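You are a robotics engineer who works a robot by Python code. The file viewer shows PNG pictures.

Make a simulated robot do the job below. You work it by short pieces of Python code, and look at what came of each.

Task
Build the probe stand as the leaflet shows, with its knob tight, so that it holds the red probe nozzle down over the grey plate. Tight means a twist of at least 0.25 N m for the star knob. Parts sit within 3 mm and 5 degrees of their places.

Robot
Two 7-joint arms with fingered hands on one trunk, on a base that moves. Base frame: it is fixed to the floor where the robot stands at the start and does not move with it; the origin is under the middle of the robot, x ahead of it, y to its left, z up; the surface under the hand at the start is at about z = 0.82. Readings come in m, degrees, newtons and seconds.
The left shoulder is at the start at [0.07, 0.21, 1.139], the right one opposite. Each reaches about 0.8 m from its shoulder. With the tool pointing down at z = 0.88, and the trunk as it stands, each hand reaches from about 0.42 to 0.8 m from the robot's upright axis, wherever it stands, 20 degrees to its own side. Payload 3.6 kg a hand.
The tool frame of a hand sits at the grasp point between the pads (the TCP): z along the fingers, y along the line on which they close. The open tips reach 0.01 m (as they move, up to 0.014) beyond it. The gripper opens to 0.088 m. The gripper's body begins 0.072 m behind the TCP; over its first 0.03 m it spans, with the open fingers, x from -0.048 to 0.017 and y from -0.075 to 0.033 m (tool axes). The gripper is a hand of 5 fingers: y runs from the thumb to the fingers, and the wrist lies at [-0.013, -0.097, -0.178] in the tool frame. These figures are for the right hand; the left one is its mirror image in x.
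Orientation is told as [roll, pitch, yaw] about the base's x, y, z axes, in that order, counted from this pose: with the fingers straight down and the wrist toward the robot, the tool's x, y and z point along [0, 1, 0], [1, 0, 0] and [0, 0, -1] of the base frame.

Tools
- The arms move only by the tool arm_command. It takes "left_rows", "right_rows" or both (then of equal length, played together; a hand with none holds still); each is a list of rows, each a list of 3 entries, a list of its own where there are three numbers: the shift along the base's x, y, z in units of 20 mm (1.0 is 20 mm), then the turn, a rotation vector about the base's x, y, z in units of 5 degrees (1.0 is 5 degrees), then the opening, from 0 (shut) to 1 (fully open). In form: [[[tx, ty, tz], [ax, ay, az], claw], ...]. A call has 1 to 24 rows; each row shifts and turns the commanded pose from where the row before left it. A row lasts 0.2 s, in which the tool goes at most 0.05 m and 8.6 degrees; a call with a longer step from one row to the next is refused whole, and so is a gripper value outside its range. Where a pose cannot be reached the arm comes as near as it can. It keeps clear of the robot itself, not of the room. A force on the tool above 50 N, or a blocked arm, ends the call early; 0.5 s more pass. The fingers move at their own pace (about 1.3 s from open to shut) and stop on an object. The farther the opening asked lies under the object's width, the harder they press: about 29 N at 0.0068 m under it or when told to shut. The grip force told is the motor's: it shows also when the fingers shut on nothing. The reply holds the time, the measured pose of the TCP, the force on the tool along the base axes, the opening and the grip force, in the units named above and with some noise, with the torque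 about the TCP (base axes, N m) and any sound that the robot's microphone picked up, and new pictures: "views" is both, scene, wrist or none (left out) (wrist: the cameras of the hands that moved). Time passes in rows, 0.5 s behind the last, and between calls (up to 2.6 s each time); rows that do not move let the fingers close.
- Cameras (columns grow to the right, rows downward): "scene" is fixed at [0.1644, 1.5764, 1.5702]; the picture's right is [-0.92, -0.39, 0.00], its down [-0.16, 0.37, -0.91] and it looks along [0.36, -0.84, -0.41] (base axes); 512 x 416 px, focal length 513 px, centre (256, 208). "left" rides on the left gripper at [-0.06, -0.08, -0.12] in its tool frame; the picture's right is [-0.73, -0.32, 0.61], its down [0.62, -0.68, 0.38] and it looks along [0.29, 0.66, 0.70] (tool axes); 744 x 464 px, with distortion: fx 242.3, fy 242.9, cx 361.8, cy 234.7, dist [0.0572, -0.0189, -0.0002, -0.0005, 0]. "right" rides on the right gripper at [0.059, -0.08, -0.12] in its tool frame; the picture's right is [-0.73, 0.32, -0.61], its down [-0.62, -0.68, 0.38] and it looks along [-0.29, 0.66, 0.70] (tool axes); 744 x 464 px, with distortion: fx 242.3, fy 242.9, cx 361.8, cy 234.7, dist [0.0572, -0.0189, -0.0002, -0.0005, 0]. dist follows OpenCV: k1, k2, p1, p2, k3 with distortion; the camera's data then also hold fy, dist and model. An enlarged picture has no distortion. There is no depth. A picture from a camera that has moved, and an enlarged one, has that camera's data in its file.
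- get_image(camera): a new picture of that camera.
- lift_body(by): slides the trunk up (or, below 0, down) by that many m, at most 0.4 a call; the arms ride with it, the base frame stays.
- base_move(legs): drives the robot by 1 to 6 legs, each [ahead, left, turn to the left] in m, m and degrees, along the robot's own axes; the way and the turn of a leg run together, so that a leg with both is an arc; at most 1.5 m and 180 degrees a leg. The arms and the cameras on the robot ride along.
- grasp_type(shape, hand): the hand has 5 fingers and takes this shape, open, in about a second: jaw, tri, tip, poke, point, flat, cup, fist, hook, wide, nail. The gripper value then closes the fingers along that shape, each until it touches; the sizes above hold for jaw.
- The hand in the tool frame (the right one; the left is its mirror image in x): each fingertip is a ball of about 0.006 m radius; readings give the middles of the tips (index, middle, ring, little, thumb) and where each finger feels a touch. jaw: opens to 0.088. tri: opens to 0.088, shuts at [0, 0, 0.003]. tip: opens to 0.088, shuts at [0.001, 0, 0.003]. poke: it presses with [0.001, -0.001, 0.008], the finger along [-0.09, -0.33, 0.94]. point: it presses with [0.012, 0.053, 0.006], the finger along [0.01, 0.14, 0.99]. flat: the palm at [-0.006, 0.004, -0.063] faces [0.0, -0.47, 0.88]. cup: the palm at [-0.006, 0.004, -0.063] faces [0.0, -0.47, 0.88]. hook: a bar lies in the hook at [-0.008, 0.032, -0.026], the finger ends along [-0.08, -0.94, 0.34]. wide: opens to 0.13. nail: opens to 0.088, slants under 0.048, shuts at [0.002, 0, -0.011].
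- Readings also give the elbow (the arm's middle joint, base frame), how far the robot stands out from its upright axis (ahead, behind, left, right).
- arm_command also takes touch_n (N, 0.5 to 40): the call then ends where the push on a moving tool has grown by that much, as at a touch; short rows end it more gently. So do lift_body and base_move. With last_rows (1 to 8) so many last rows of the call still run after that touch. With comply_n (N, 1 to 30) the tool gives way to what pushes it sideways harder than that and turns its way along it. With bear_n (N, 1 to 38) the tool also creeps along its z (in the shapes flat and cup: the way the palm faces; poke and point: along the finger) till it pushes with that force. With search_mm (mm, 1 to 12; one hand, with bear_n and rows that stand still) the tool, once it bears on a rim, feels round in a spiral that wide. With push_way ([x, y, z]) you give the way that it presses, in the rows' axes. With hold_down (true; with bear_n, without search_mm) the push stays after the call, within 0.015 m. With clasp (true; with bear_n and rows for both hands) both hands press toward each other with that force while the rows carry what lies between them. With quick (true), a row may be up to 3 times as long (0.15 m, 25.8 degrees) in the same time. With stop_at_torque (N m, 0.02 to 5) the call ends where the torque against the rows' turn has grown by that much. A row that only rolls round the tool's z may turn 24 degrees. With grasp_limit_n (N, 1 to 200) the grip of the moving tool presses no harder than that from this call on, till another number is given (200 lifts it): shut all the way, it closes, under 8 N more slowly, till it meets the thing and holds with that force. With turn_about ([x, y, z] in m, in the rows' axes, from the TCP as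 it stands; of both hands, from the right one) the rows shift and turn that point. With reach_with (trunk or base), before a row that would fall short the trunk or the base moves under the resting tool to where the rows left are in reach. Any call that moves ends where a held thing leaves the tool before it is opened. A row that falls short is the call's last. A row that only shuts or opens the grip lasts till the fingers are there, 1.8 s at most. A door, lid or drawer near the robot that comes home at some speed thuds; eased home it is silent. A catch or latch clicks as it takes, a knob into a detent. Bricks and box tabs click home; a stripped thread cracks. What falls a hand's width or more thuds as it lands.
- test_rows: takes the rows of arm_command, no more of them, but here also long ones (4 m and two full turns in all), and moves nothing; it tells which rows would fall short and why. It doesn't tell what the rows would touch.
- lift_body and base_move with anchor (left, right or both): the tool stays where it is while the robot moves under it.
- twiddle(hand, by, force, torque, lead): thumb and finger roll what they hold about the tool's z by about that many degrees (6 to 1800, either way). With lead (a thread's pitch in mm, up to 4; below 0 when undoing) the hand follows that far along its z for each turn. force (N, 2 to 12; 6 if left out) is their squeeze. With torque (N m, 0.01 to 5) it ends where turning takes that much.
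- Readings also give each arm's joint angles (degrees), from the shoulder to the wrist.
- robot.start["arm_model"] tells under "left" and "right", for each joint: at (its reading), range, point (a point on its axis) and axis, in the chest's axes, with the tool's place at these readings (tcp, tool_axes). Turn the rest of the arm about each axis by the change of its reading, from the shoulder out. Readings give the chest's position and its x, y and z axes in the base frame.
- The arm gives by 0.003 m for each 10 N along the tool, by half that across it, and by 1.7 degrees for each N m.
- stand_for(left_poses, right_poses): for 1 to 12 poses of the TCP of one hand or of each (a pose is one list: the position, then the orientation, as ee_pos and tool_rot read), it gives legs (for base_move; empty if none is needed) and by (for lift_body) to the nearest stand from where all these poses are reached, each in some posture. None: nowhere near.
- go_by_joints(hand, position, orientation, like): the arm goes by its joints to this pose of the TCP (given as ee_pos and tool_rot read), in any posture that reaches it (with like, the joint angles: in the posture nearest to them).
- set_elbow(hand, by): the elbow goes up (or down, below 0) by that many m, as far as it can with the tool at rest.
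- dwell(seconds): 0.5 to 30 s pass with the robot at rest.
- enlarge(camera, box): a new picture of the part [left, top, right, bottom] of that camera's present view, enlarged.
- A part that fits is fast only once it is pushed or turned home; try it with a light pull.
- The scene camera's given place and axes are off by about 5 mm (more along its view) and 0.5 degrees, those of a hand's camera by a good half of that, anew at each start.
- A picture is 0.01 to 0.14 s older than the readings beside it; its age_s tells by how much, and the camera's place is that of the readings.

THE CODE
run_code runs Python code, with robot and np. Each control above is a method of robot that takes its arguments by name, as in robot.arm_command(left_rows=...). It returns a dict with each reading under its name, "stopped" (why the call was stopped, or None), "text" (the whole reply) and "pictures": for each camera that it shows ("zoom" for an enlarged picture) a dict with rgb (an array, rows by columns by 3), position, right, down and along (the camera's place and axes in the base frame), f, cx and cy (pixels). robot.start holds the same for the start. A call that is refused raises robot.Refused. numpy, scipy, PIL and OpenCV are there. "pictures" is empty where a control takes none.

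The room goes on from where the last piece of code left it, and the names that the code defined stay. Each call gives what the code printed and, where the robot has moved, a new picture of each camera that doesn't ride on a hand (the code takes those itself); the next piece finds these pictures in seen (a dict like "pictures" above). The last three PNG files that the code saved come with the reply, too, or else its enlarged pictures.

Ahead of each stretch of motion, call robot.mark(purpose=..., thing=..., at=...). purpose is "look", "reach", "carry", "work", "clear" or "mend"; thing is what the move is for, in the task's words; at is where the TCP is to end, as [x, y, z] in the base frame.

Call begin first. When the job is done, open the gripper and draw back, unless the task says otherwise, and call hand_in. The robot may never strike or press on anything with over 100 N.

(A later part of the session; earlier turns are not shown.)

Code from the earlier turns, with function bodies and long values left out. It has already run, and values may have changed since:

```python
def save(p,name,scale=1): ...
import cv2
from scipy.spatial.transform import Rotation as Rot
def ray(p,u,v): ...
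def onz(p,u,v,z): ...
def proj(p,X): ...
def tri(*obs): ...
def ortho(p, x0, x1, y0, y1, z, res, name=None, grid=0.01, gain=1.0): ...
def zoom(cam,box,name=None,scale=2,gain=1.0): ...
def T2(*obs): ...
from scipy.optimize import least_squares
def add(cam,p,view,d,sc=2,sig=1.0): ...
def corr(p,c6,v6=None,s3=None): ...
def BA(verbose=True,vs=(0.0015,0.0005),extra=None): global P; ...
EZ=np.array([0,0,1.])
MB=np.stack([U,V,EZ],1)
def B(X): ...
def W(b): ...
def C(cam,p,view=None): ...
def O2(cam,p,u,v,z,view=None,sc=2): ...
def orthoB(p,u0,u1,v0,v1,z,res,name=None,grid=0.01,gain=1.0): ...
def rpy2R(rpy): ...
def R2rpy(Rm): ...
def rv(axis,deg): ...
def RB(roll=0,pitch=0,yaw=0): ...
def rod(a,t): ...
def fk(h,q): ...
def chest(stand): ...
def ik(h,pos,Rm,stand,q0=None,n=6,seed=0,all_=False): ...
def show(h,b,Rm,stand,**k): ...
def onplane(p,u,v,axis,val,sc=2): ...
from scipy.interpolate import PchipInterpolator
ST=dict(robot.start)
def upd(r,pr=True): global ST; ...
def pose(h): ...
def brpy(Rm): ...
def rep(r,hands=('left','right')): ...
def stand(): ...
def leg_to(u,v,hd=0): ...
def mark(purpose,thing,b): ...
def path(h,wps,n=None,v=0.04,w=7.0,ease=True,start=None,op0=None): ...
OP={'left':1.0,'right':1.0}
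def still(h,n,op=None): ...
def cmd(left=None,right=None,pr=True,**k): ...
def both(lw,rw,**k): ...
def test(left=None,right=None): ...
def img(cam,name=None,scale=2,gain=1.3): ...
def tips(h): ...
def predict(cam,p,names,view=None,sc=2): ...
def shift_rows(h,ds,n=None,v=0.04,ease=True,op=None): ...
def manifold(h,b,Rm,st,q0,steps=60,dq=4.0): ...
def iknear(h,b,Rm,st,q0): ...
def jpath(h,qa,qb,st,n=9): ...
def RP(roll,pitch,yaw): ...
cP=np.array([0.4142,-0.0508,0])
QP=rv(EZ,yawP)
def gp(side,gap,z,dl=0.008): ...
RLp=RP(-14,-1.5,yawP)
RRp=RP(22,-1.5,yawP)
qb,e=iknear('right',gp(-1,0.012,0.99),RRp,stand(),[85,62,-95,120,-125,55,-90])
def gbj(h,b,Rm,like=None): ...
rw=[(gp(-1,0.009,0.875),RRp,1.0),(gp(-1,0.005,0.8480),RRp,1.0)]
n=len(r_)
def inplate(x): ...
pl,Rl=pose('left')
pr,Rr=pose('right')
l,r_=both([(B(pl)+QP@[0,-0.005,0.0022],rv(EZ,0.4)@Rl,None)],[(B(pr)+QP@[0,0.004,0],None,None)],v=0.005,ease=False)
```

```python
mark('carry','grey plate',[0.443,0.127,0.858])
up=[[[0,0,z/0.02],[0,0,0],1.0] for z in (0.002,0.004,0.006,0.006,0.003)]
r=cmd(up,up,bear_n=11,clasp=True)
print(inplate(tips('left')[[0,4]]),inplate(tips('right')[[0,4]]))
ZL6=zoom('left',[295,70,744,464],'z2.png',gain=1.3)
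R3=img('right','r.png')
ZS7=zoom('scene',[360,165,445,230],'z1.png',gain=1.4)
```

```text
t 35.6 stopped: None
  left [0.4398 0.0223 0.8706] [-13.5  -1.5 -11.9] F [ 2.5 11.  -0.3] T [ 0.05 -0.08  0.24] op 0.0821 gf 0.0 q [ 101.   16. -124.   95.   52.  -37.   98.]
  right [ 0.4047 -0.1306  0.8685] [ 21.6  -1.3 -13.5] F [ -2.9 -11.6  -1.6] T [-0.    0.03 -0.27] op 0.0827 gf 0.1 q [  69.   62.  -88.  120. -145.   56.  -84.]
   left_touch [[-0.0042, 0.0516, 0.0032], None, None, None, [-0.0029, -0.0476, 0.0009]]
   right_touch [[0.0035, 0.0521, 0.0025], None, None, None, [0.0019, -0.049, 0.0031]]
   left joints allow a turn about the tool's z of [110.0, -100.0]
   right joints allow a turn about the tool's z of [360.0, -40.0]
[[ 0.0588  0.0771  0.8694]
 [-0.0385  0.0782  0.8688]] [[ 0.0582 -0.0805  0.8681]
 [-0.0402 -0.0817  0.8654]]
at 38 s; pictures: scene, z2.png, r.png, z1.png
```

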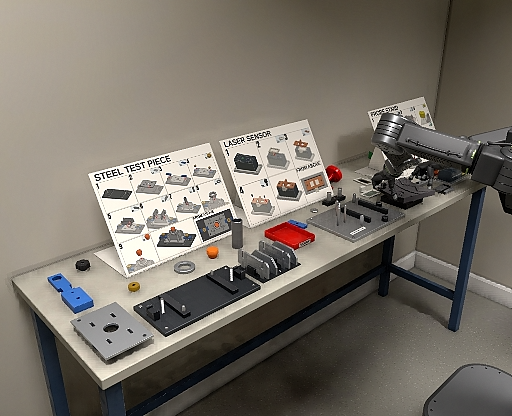

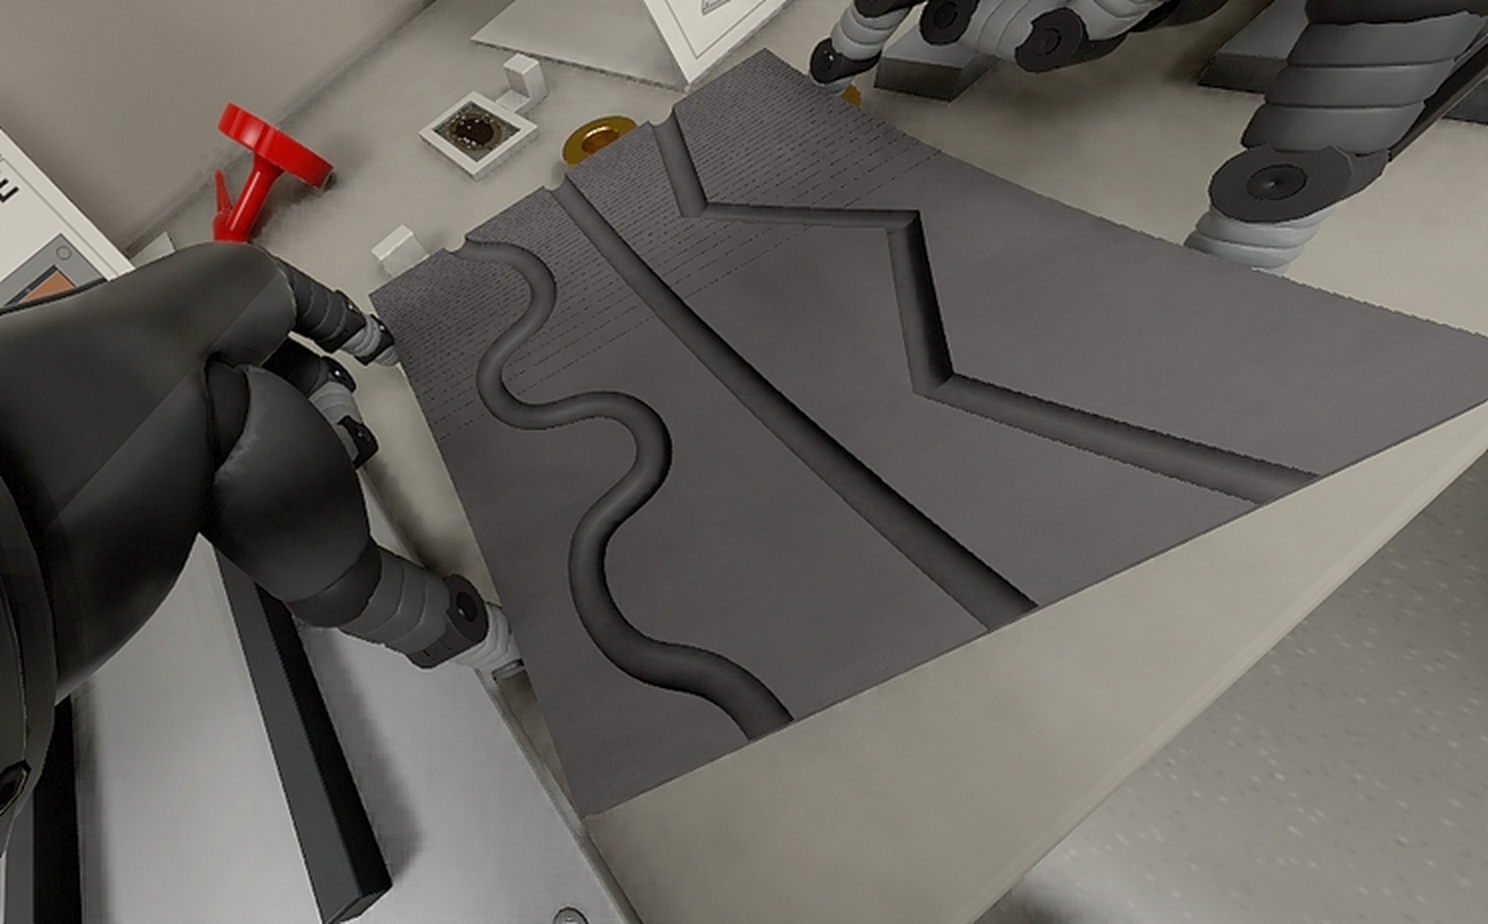

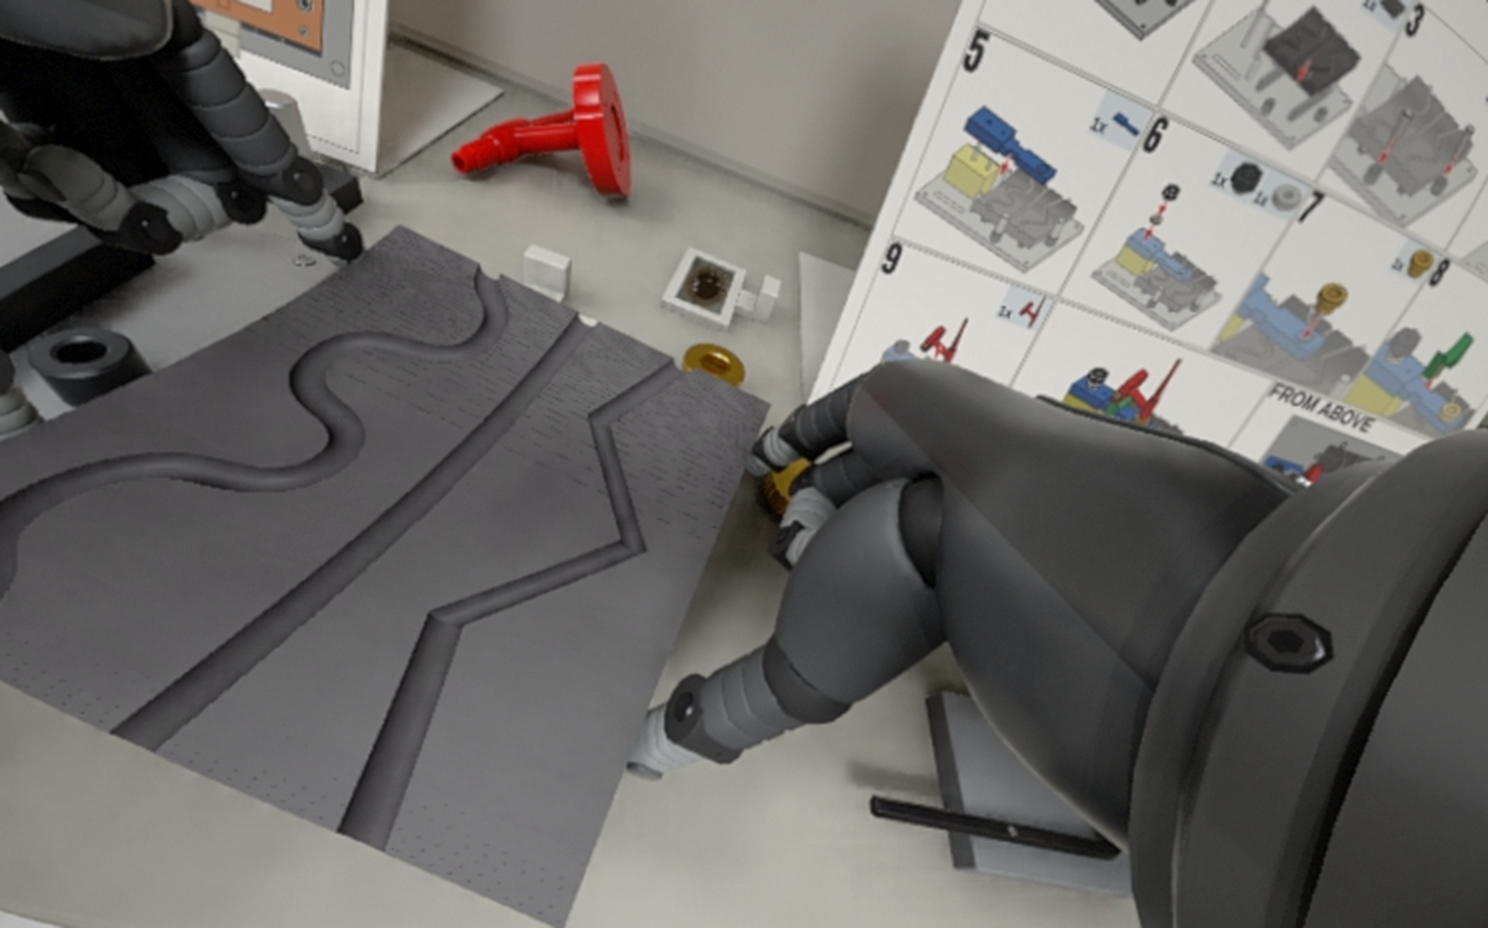

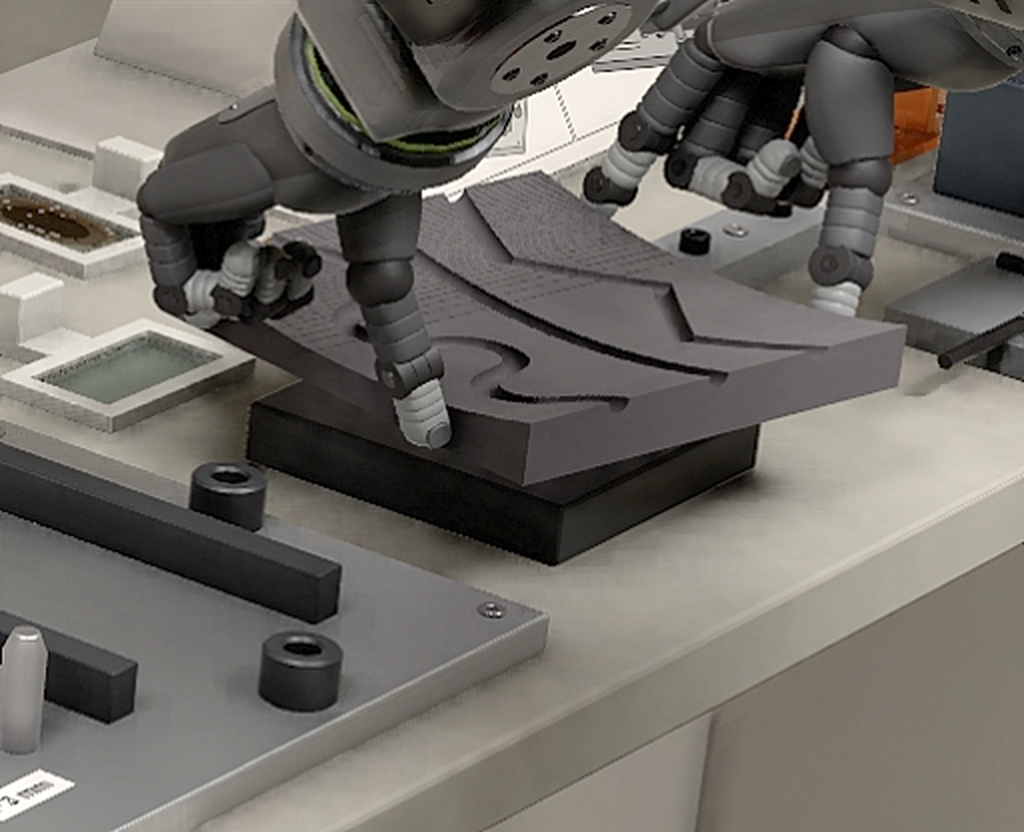

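```python
def TB(*obs,sc=2):
    X,e=tri(*[(C(c,p),u/sc,v/sc) for c,p,u,v in obs]); return B(X),e
BL,e1=TB(('left',ZL6,369,295),('right',R3,402,226)); BR,e2=TB(('left',ZL6,765,49),('right',R3,770,404),('scene',ZS7,541,171)); FL,e3=TB(('left',ZL6,583,819),('scene',ZS7,528,421))
print(BL,e1,BR,e2,FL,e3,O2('scene',ZS7,907,324,0.881))
cN=(FL+BR)/2; yN=np.degrees(np.arctan2(*(BL-FL)[1::-1])); yN2=np.degrees(np.arctan2(*(BL-BR)[1::-1]))-90; print(cN,yN,yN2)
def rigid_rows(h,c0,keys,n,extra=0.0):
    # keys: list of (centre shift, yaw so far); both hands get the same time law
    p0,Rm=pose(h); b=B(p0); s=np.linspace(0,1,len(keys)+1)
    K=np.array([[0,0,0,0]]+[list(d)+[y] for d,y in keys]); f=PchipInterpolator(s,K)
    wt=np.ones(n);wt[:2]=[0.35,0.75];wt[-3:]=[0.8,0.5,0.25]; t=np.r_[0,np.cumsum(wt)]/wt.sum(); k=f(np.clip(t,0,1))
    pos=np.array([W(c0+x[:3]+rv(EZ,x[3])@(b-c0)) for x in k]); yw=k[:,3]+extra*np.minimum(t*4,1)
    return [[((pos[i+1]-pos[i])/0.02).tolist(),[0,0,float(yw[i+1]-yw[i])/5],OP[h]] for i in range(n)]
dY=-(yN+yN2)/2; tgt=np.array([0.4376-0.004,0.1512-0.025,cN[2]]); D=tgt-cN; print(D,dY)
keys=[(D*[0.3,0.33,0]+[0,0,0.003],dY*0.5),(D*[0.65,0.66,0]+[0,0,0.003],dY*0.92),(D,dY)]
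l=rigid_rows('left',cN,keys,14,1.0); r_=rigid_rows('right',cN,keys,14,-1.0); t=test(l,r_)
print(B(np.array(t['left fingertips at the last pose, as now bent (base frame)'])))
```

```text
[0.5039 0.0049 0.884 ] [1.9, 1.9] [ 0.4725 -0.1407  0.8821] [1.9, 0.8, 1.1] [0.3605 0.0379 0.8815] [0.1, 0.1] [ 0.327  -0.1099  0.881 ]
[ 0.4165 -0.0514  0.8818] -12.958114657207119 -12.164650887357865
[0.0171 0.1776 0.    ] 12.561382772282492
test: every row is in reach
left fingertips at the last pose, as now bent (base frame): [[0.527, -0.017, 0.869], [0.485, 0.019, 0.907], [0.488, 0.034, 0.909], [0.492, 0.045, 0.913], [0.44, 0.023, 0.868]]
right fingertips at the last pose, as now bent (base frame): [[0.466, -0.155, 0.868], [0.409, -0.152, 0.903], [0.399, -0.165, 0.905], [0.394, -0.174, 0.906], [0.377, -0.116, 0.867]]
[[0.4875 0.2009 0.869 ]
 [0.4344 0.2165 0.907 ]
 [0.431  0.2314 0.909 ]
 [0.4301 0.2431 0.913 ]
 [0.3917 0.2017 0.868 ]]
at 38 s; pictures: scene
```

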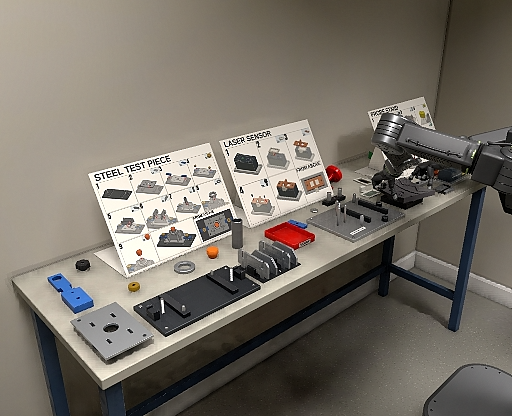

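```python
r=cmd(l,r_,bear_n=11,clasp=True)
print(tips('left'),tips('right')[[0,4]])
ZL7=zoom('left',[295,70,744,464],'z2.png',gain=1.3)
R4=img('right','r.png')
ZS8=zoom('scene',[320,170,420,250],'z1.png',gain=1.4)
```

```text
t 41.0 stopped: None
  left [0.4403 0.2076 0.871 ] [-14.   -1.5   0.9] F [-0.4 -1.   0. ] T [ 0.04 -0.02  0.05] op 0.0825 gf 0.1 q [ 103.   44. -127.  107.   46.  -38.   95.]
  right [0.4391 0.0456 0.8692] [21.7 -1.6 -0.8] F [ 0.1  0.  -0.2] T [ 0.01  0.   -0.02] op 0.0764 gf 0.0 q [  71.   33.  -88.  104. -144.   60.  -88.]
   right_touch [[0.0003, 0.0447, 0.003], None, None, None, None]
   left joints allow a turn about the tool's z of [30.0, -120.0]
   right joints allow a turn about the tool's z of [120.0, -40.0]
[[0.4889 0.2079 0.8699]
 [0.4357 0.2241 0.9078]
 [0.433  0.2392 0.9104]
 [0.4316 0.2501 0.9136]
 [0.3903 0.2058 0.8686]] [[0.4876 0.0456 0.8693]
 [0.3876 0.0467 0.8672]]
at 43 s; pictures: scene, z2.png, r.png, z1.png
```

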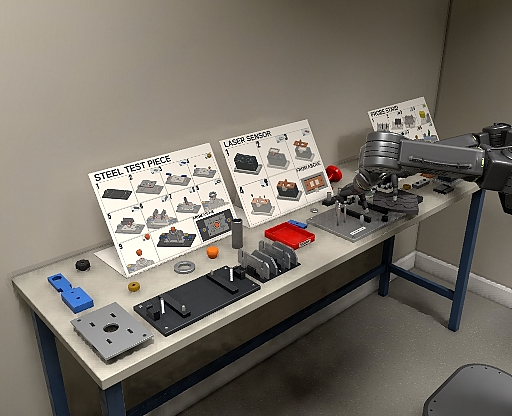

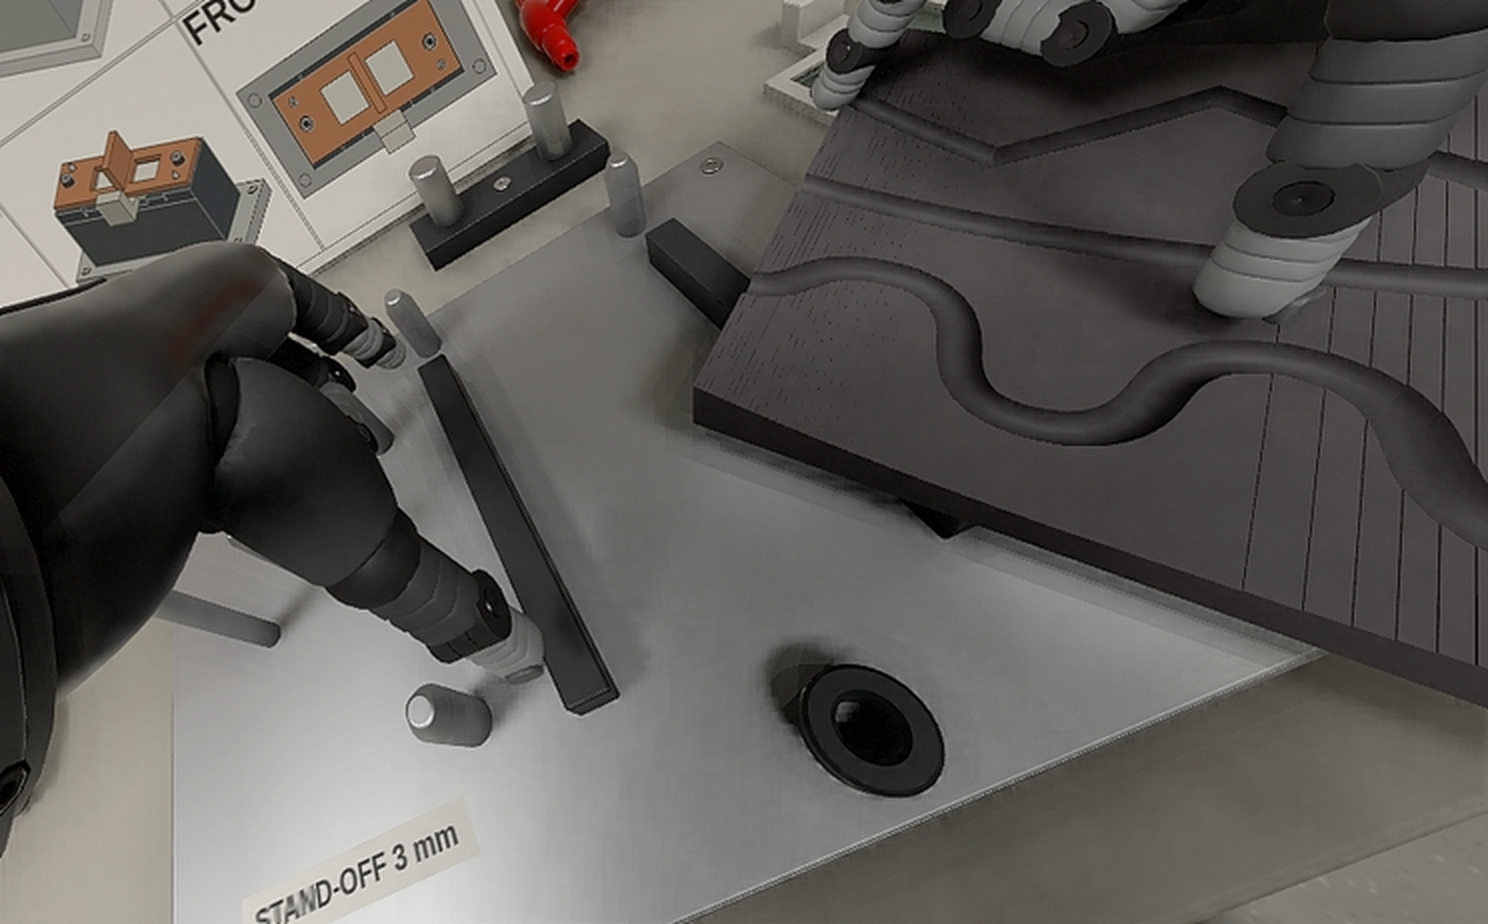

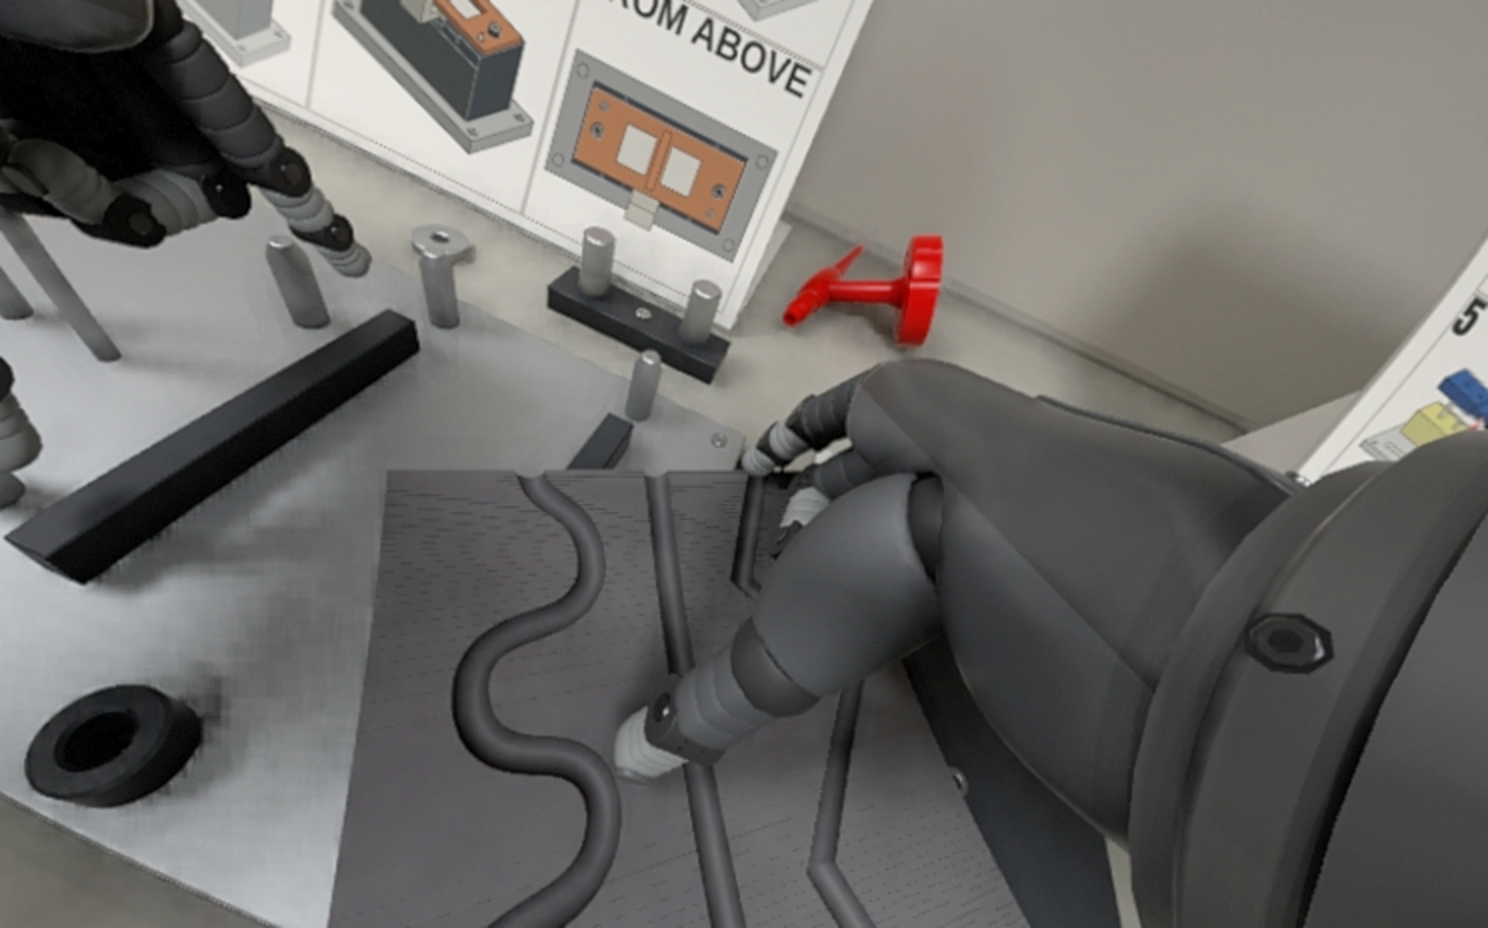

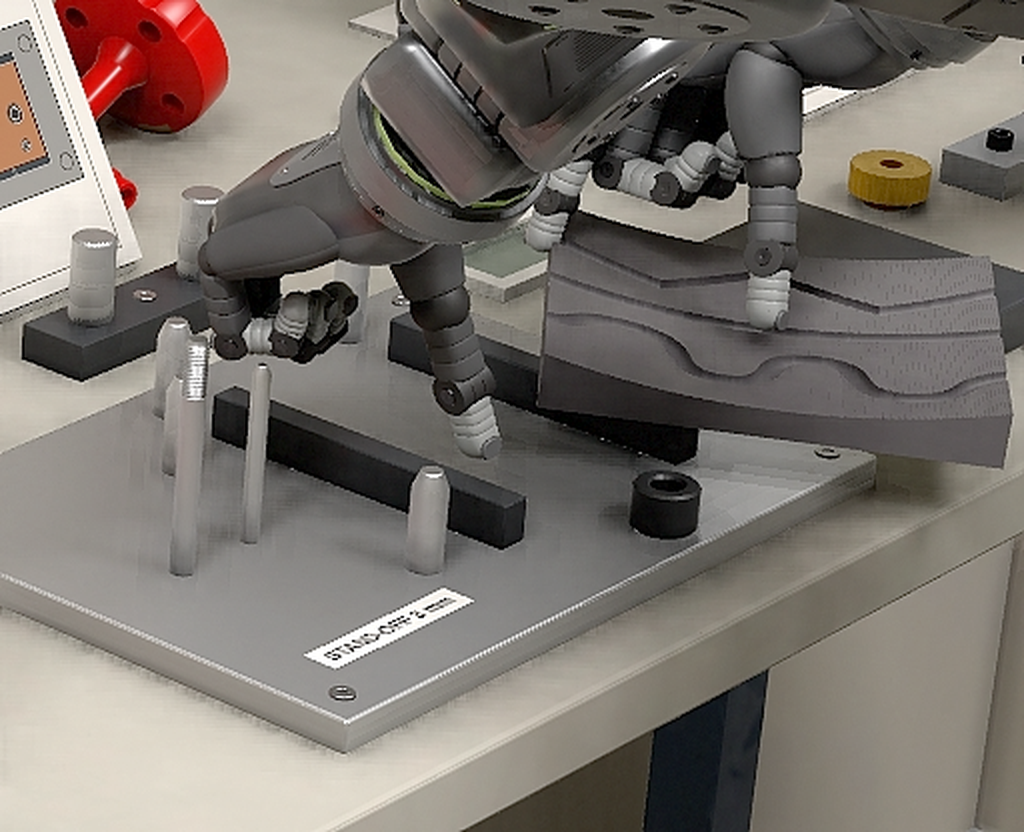

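```python
ZS9=zoom('scene',[360,175,440,230],'z1.png',gain=1.6)
print('BLtop',TB(('left',ZL7,693,388),('right',R4,387,471),('scene',ZS8,542,356)))
print('BLbot',TB(('left',ZL7,693,424),('scene',ZS8,538,403)))
L4=img('left','l.png',gain=1.5)
ZR6=zoom('right',[150,225,560,464],'z2.png',gain=1.5)
print(ST['text'])
```

```text
BLtop (array([0.4195, 0.1377, 0.8714]), [3.5, 1.0, 4.3])
BLbot (array([0.4193, 0.1379, 0.8534]), [4.0, 4.0])
clock: 41.0
left_ee_pos: [0.4867, 0.0084, 0.871]
left_tool_rot: [-14.0, -1.5, -23.3]
left_force: [-0.8, -0.7, 0.0]
left_torque: [0.03, -0.04, 0.05]
left_opening: 0.0825
left_grasp_force: 0.1
left_shape: tip
left_fingertips: [[0.0001, 0.0485, 0.0024], [0.0072, -0.0034, -0.0398], [0.0212, -0.0057, -0.0461], [0.0311, -0.0069, -0.0519], [-0.0006, -0.0501, 0.0013]]
left_joint angles: [103.1, 44.4, -126.6, 107.3, 45.9, -37.9, 94.7]
left_elbow: [0.3517, 0.3499, 1.1797]
right_ee_pos: [0.4191, -0.1388, 0.8692]
right_tool_rot: [21.7, -1.6, -25.1]
right_force: [0.1, 0.0, -0.2]
right_torque: [0.01, 0.0, -0.02]
right_opening: 0.0764
right_grasp_force: 0.0
right_shape: tip
right_fingertips: [[0.0002, 0.0485, 0.0014], [-0.0068, -0.0038, -0.04], [-0.0219, -0.0055, -0.0475], [-0.0303, -0.0065, -0.0516], [0.0001, -0.0516, 0.0006]]
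right_touch: [[0.0003, 0.0447, 0.003], -, -, -, -]
right_joint angles: [71.4, 33.0, -87.7, 104.0, -143.8, 59.5, -88.0]
right_elbow: [0.0755, -0.3586, 1.0568]
left joints allow a turn about the tool's z of: [30.0, -120.0]
right joints allow a turn about the tool's z of: [120.0, -40.0]
trunk travel left (down, up): [-0.68, 0.26]
robot x, y, heading: [-0.0864, 0.0913, -22.8]
stands out: [0.619, 0.267, 0.486, 0.413]
chest position: [-0.0841, 0.0889, 1.1419]
chest axes: [[0.9202, -0.3914, -0.0033], [0.3914, 0.9202, -0.0003], [0.0031, -0.001, 1.0]]
at 46 s; pictures: z1.png, l.png, z2.png
```

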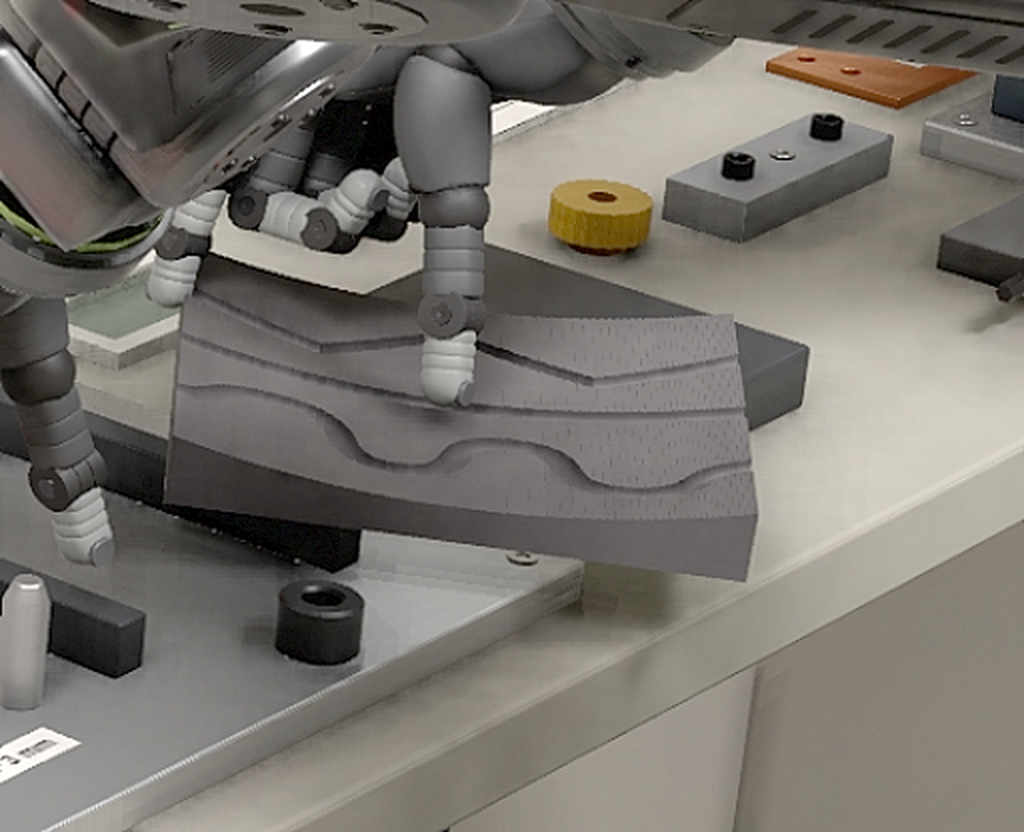

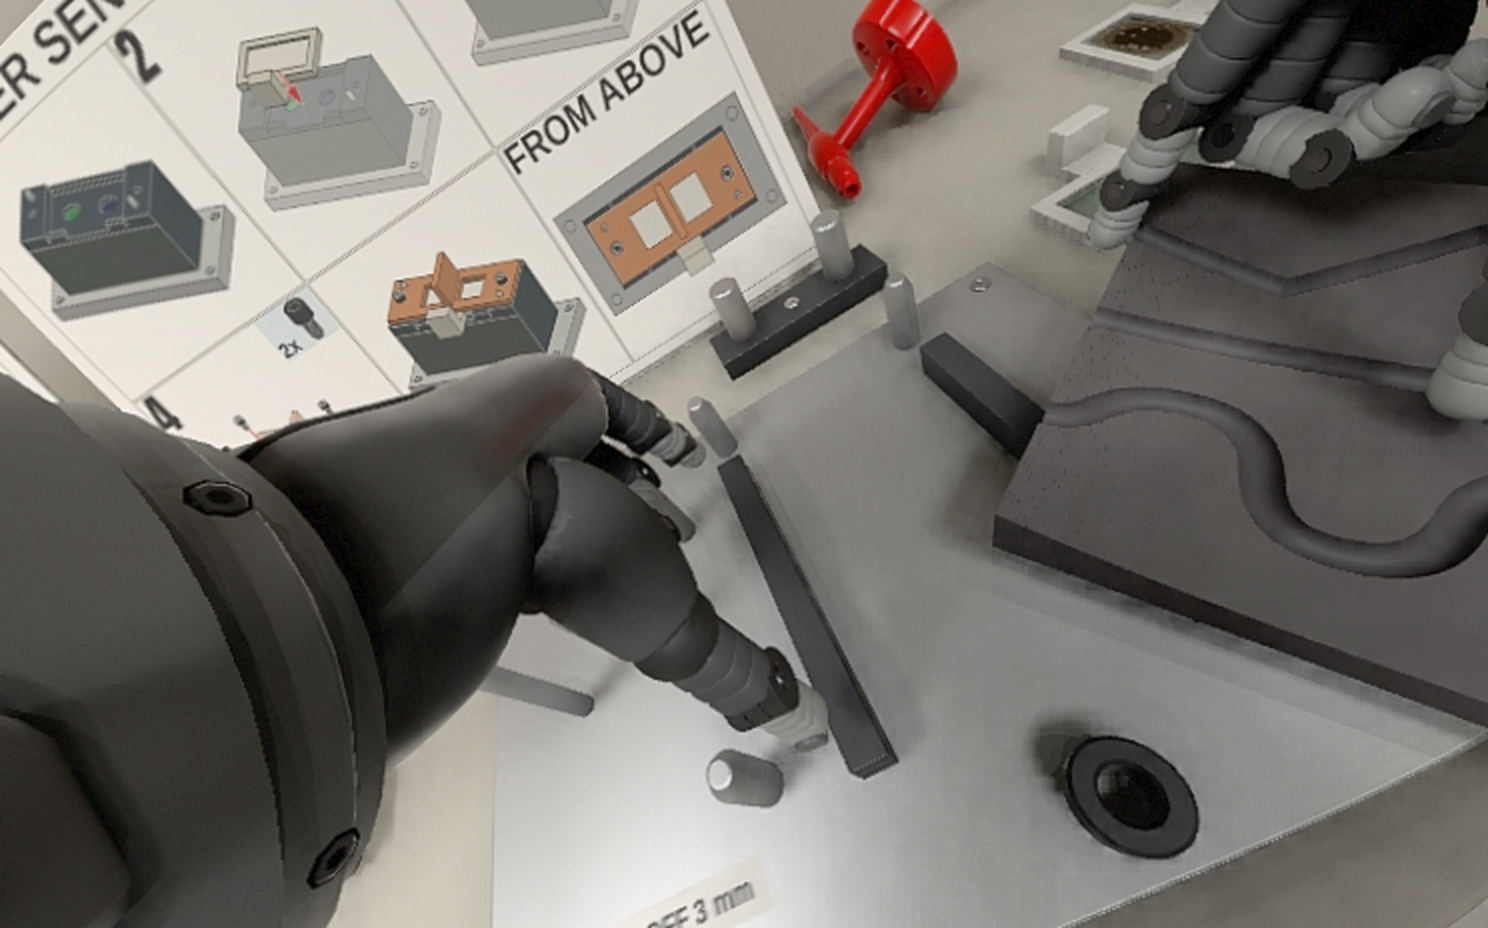

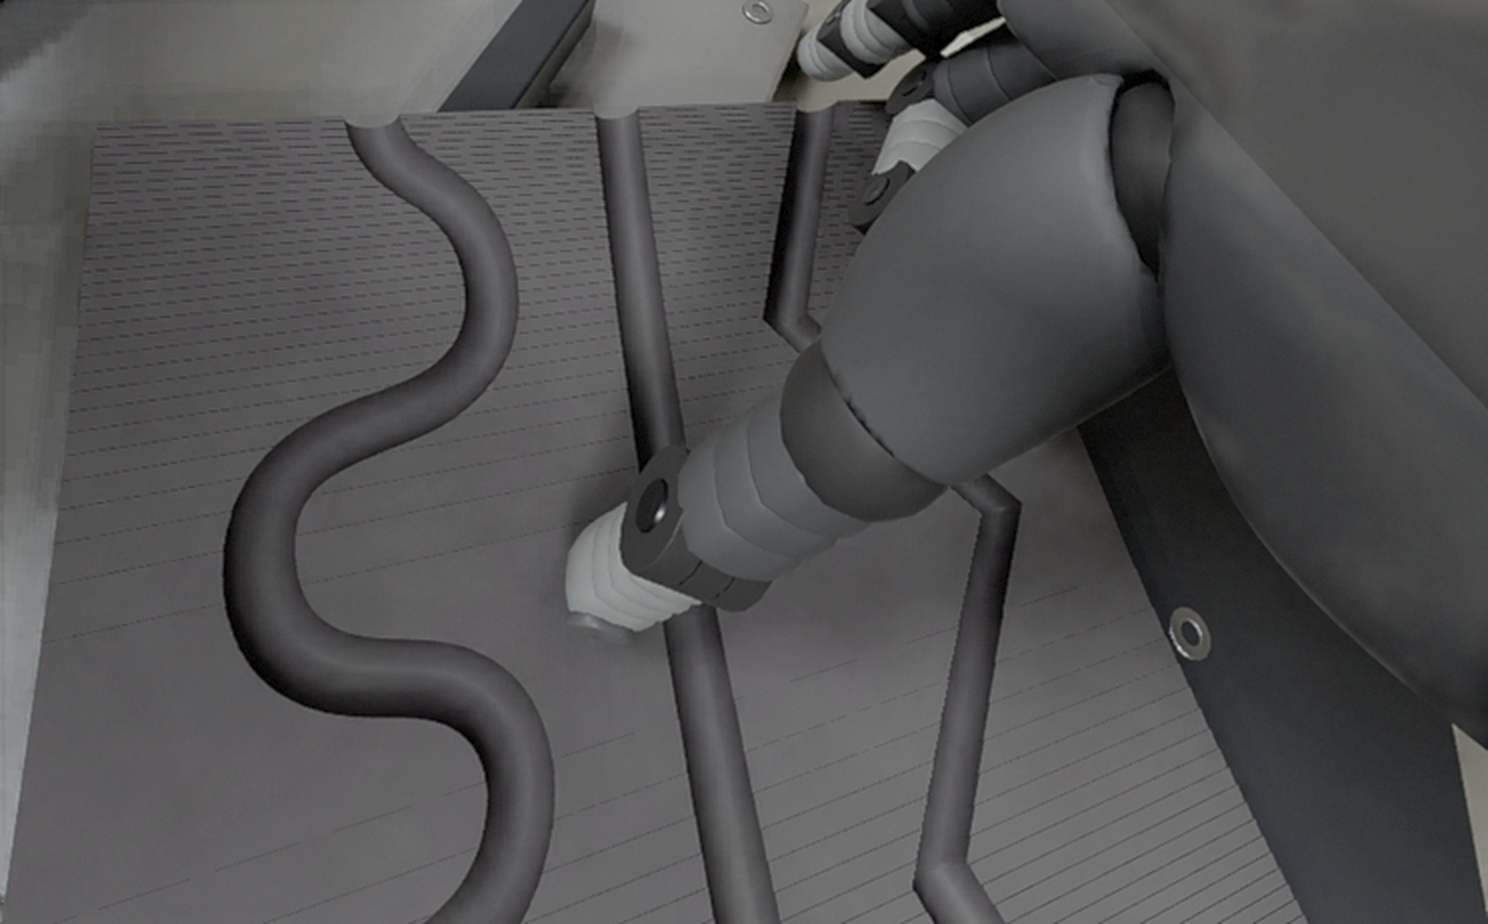

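```python
L5=img('left',None); 
a=cv2.cvtColor(L4['rgb'],cv2.COLOR_RGB2GRAY).astype(np.float32); b=cv2.cvtColor(L5['rgb'],cv2.COLOR_RGB2GRAY).astype(np.float32)
m=cv2.matchTemplate(b[170:310,470:700],a[190:290,490:680],cv2.TM_CCOEFF_NORMED); print('shift px',np.array(cv2.minMaxLoc(m)[3])-20,cv2.minMaxLoc(m)[1])
print(O2('left',ZL7,693,388,0.8714),O2('left',L4,994,516,0.8714))
for n,uv in dict(BL=(173,437),FL=(757,514),FR=(733,315),BR=(207,251)).items(): print(n,[O2('scene',ZS9,*uv,z) for z in (0.86,0.87)])
ZS10=zoom('scene',[360,175,440,230],'z1.png',gain=1.6)
```

```text
shift px [0 0] 0.9917570948600769
[0.4233 0.138  0.8714] [0.4112 0.1376 0.8714]
BL [array([0.4269, 0.1166, 0.86  ]), array([0.4138, 0.1362, 0.87  ])]
FL [array([0.2936, 0.0453, 0.86  ]), array([0.2824, 0.0659, 0.87  ])]
FR [array([ 0.3721, -0.0702,  0.86  ]), array([ 0.3598, -0.048 ,  0.87  ])]
BR [array([ 0.5002, -0.0011,  0.86  ]), array([0.4861, 0.0201, 0.87  ])]
at 46 s; pictures: z1.png
```

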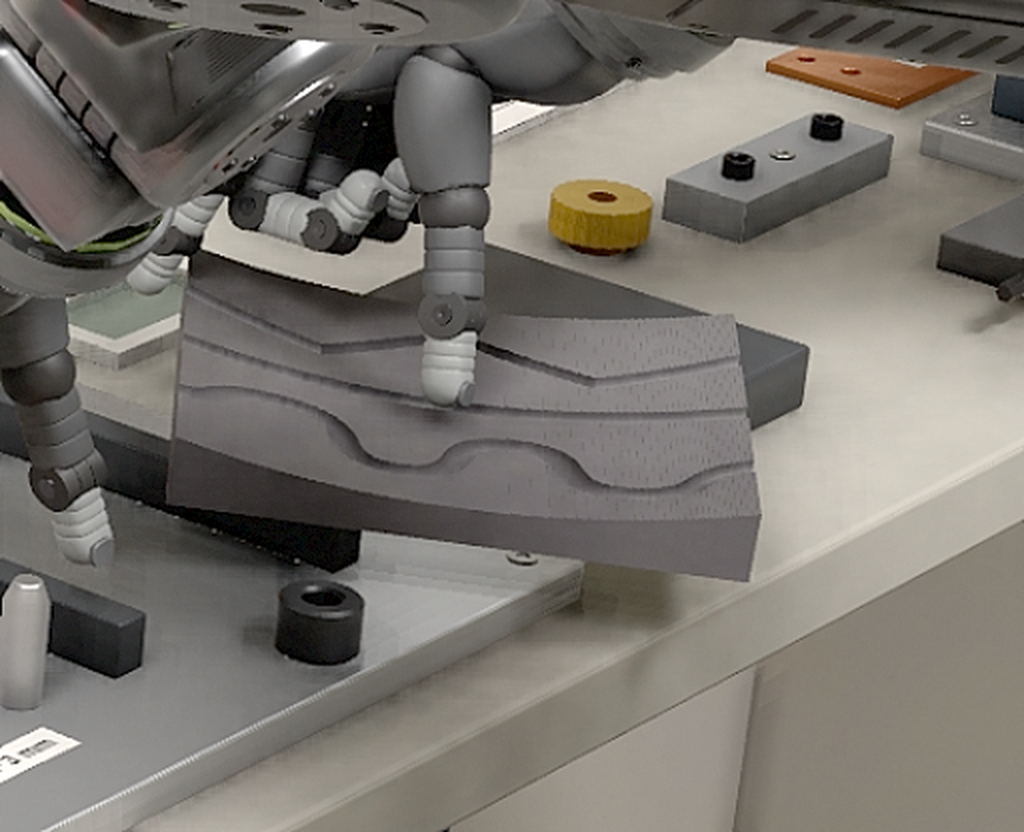

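```python
def fitpose(model,obs,x0,free=(0,1,2,3,4,5),sc=2,prior=None):
    x0=np.array(x0,float); free=list(free)
    def full(y): x=x0.copy(); x[free]=y; return x
    def res(y):
        x=full(y); Rm=Rot.from_euler('xyz',x[3:],degrees=True).as_matrix(); out=[]
        for cam,p,n,u,v in obs:
            c=C(cam,p); X=W(x[:3]+Rm@np.array(model[n] if isinstance(n,str) else n)); o,d=ray(c,u/sc,v/sc); e=np.cross(d,X-o); out+=list(e*1000)
        return np.array(out)
    s=least_squares(res,x0[free],x_scale=np.array([.001]*3+[1]*3)[free]); e=np.linalg.norm(s.fun.reshape(-1,3),axis=1)
    return full(s.x),np.round(e,1)
h_=0.075;t_=0.0195
PL={'BL':[h_,h_,t_],'FL':[-h_,h_,t_],'FR':[-h_,-h_,t_],'BR':[h_,-h_,t_],'BLb':[h_,h_,0],'FLb':[-h_,h_,0],'FRb':[-h_,-h_,0],'BRb':[h_,-h_,0]}
obs=[('scene',ZS10,'BL',174,437),('scene',ZS10,'FL',761,514),('scene',ZS10,'FR',733,315),('scene',ZS10,'BR',191,249),('scene',ZS10,'FLb',750,581),('scene',ZS10,'BLb',167,503),('left',L5,'BL',994,516),('left',L5,'BLb',992,547),('right',ZR6,'BL',97,128)]
xP,e=fitpose(PL,obs,[0.39,0.033,0.845,3,0,30]); print(xP,e)
QP=Rot.from_euler('xyz',xP[3:],degrees=True).as_matrix(); cP=xP[:3].copy()
for n in PL: print(n,cP+QP@PL[n])
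def gp(side,gap,z,dl=0.004): return cP+QP@np.array([dl,side*(0.0795+gap),z])
RLp=MB@QP@rpy2R([-14-xP[3],-1.5,0]); RRp=MB@QP@rpy2R([22-xP[3],-1.5,0]); print(brpy(RLp),brpy(RRp),gp(1,0,0.008),gp(-1,0,0.009))
for h,s,Rm in(('left',1,RLp),('right',-1,RRp)): print(iknear(h,gp(s,0,0.008),Rm,stand(),ST[h+'_joint angles']))
```

```text
[ 0.3919  0.0349  0.8461  1.8575 -2.4924 34.2868] [1.  0.7 0.2 0.3 0.3 0.6 0.4 0.8 2.1]
BL [0.4111 0.1379 0.8713]
FL [0.2873 0.0535 0.8648]
FR [ 0.3719 -0.0702  0.8599]
BR [0.4957 0.0142 0.8664]
BLb [0.4114 0.1389 0.8518]
FLb [0.2876 0.0545 0.8453]
FRb [ 0.3723 -0.0692  0.8404]
BRb [0.4961 0.0152 0.847 ]
[-13.9972  -3.9916  34.2381] [22.0028 -3.9916 34.2381] [0.3502 0.1023 0.8569] [ 0.4399 -0.0289  0.8527]
(array([ 101.135 ,   15.5328, -125.9032,  118.881 ,   46.1856,  -82.    ,  152.976 ]), np.float64(8.955459801382137e-06))
(array([  77.5857,   44.8951,  -97.3734,   91.5279,  -86.2655,   29.4124, -166.3593]), np.float64(4.7292125073225834e-08))
at 46 s; pictures: none, as the robot has not moved
```

```python
RLt=RP(0,-18,-25); THL=np.array([-0.0003,-0.0495,0.001])
def tcp_for(tip_b,Rm,off): return np.array(tip_b)-B(Rm@np.array(off))
t0=np.array([0.2865,0.0335,0.857])
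pl=B(pose('left')[0]);pr=B(pose('right')[0])
lw=[(pl+[-0.005,-0.01,0.035],None,1.0),(tcp_for(t0+[0,0.005,0.045],RLt,THL),RLt,1.0),(tcp_for(t0,RLt,THL),RLt,1.0)]
RRf=RB(22,-1.5,0)
rw=[(pr+[0,-0.003,0.025],None,1.0),([0.425,-0.065,0.9],RRf,1.0),([0.425,-0.075,0.897],RRf,1.0)]
l=path('left',lw,v=0.03); r_=path('right',rw,n=8); r_+=still('right',len(l)-8)
test(l,r_)
mark('mend','grey plate',tcp_for(t0,RLt,THL))
r=cmd(l,r_,grasp_limit_n=200)
print(tips('left'))
L6=img('left','l.png');R6=img('right','r.png');ZS=zoom('scene',[340,165,440,245],'z1.png',gain=1.4)
```

```text
test: every row is in reach
left fingertips at the last pose, as now bent (base frame): [[0.336, -0.159, 0.886], [0.3, -0.107, 0.909], [0.308, -0.094, 0.914], [0.314, -0.086, 0.92], [0.274, -0.087, 0.856]]
right fingertips at the last pose, as now bent (base frame): [[0.399, -0.263, 0.896], [0.343, -0.262, 0.931], [0.334, -0.275, 0.932], [0.328, -0.284, 0.933], [0.309, -0.222, 0.894]]
t 49.3 stopped: None
  left [0.3279 0.0149 0.8723] [  0.1 -17.9 -25. ] F [-0.   0.8 -0.3] T [-0.03 -0.03 -0.02] op 0.0825 gf 0.0 q [  93.   20. -121.  124.   14.  -69.  108.]
  right [ 0.4249 -0.0762  0.8971] [22.1 -1.1 -0.6] F [-0.8 -0.6  0.7] T [ 0.   -0.03  0.  ] op 0.0829 gf 0.1 q [  73.   55.  -86.  114. -134.   51. -100.]
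   left joints allow a turn about the tool's z of [180.0, -70.0]
   right joints allow a turn about the tool's z of [130.0, -30.0]
[[ 0.3705 -0.0048  0.8849]
 [ 0.3169  0.0279  0.9091]
 [ 0.3191  0.0423  0.9145]
 [ 0.3206  0.0525  0.9196]
 [ 0.2848  0.0343  0.8557]]
at 49 s; pictures: scene, l.png, r.png, z1.png
```

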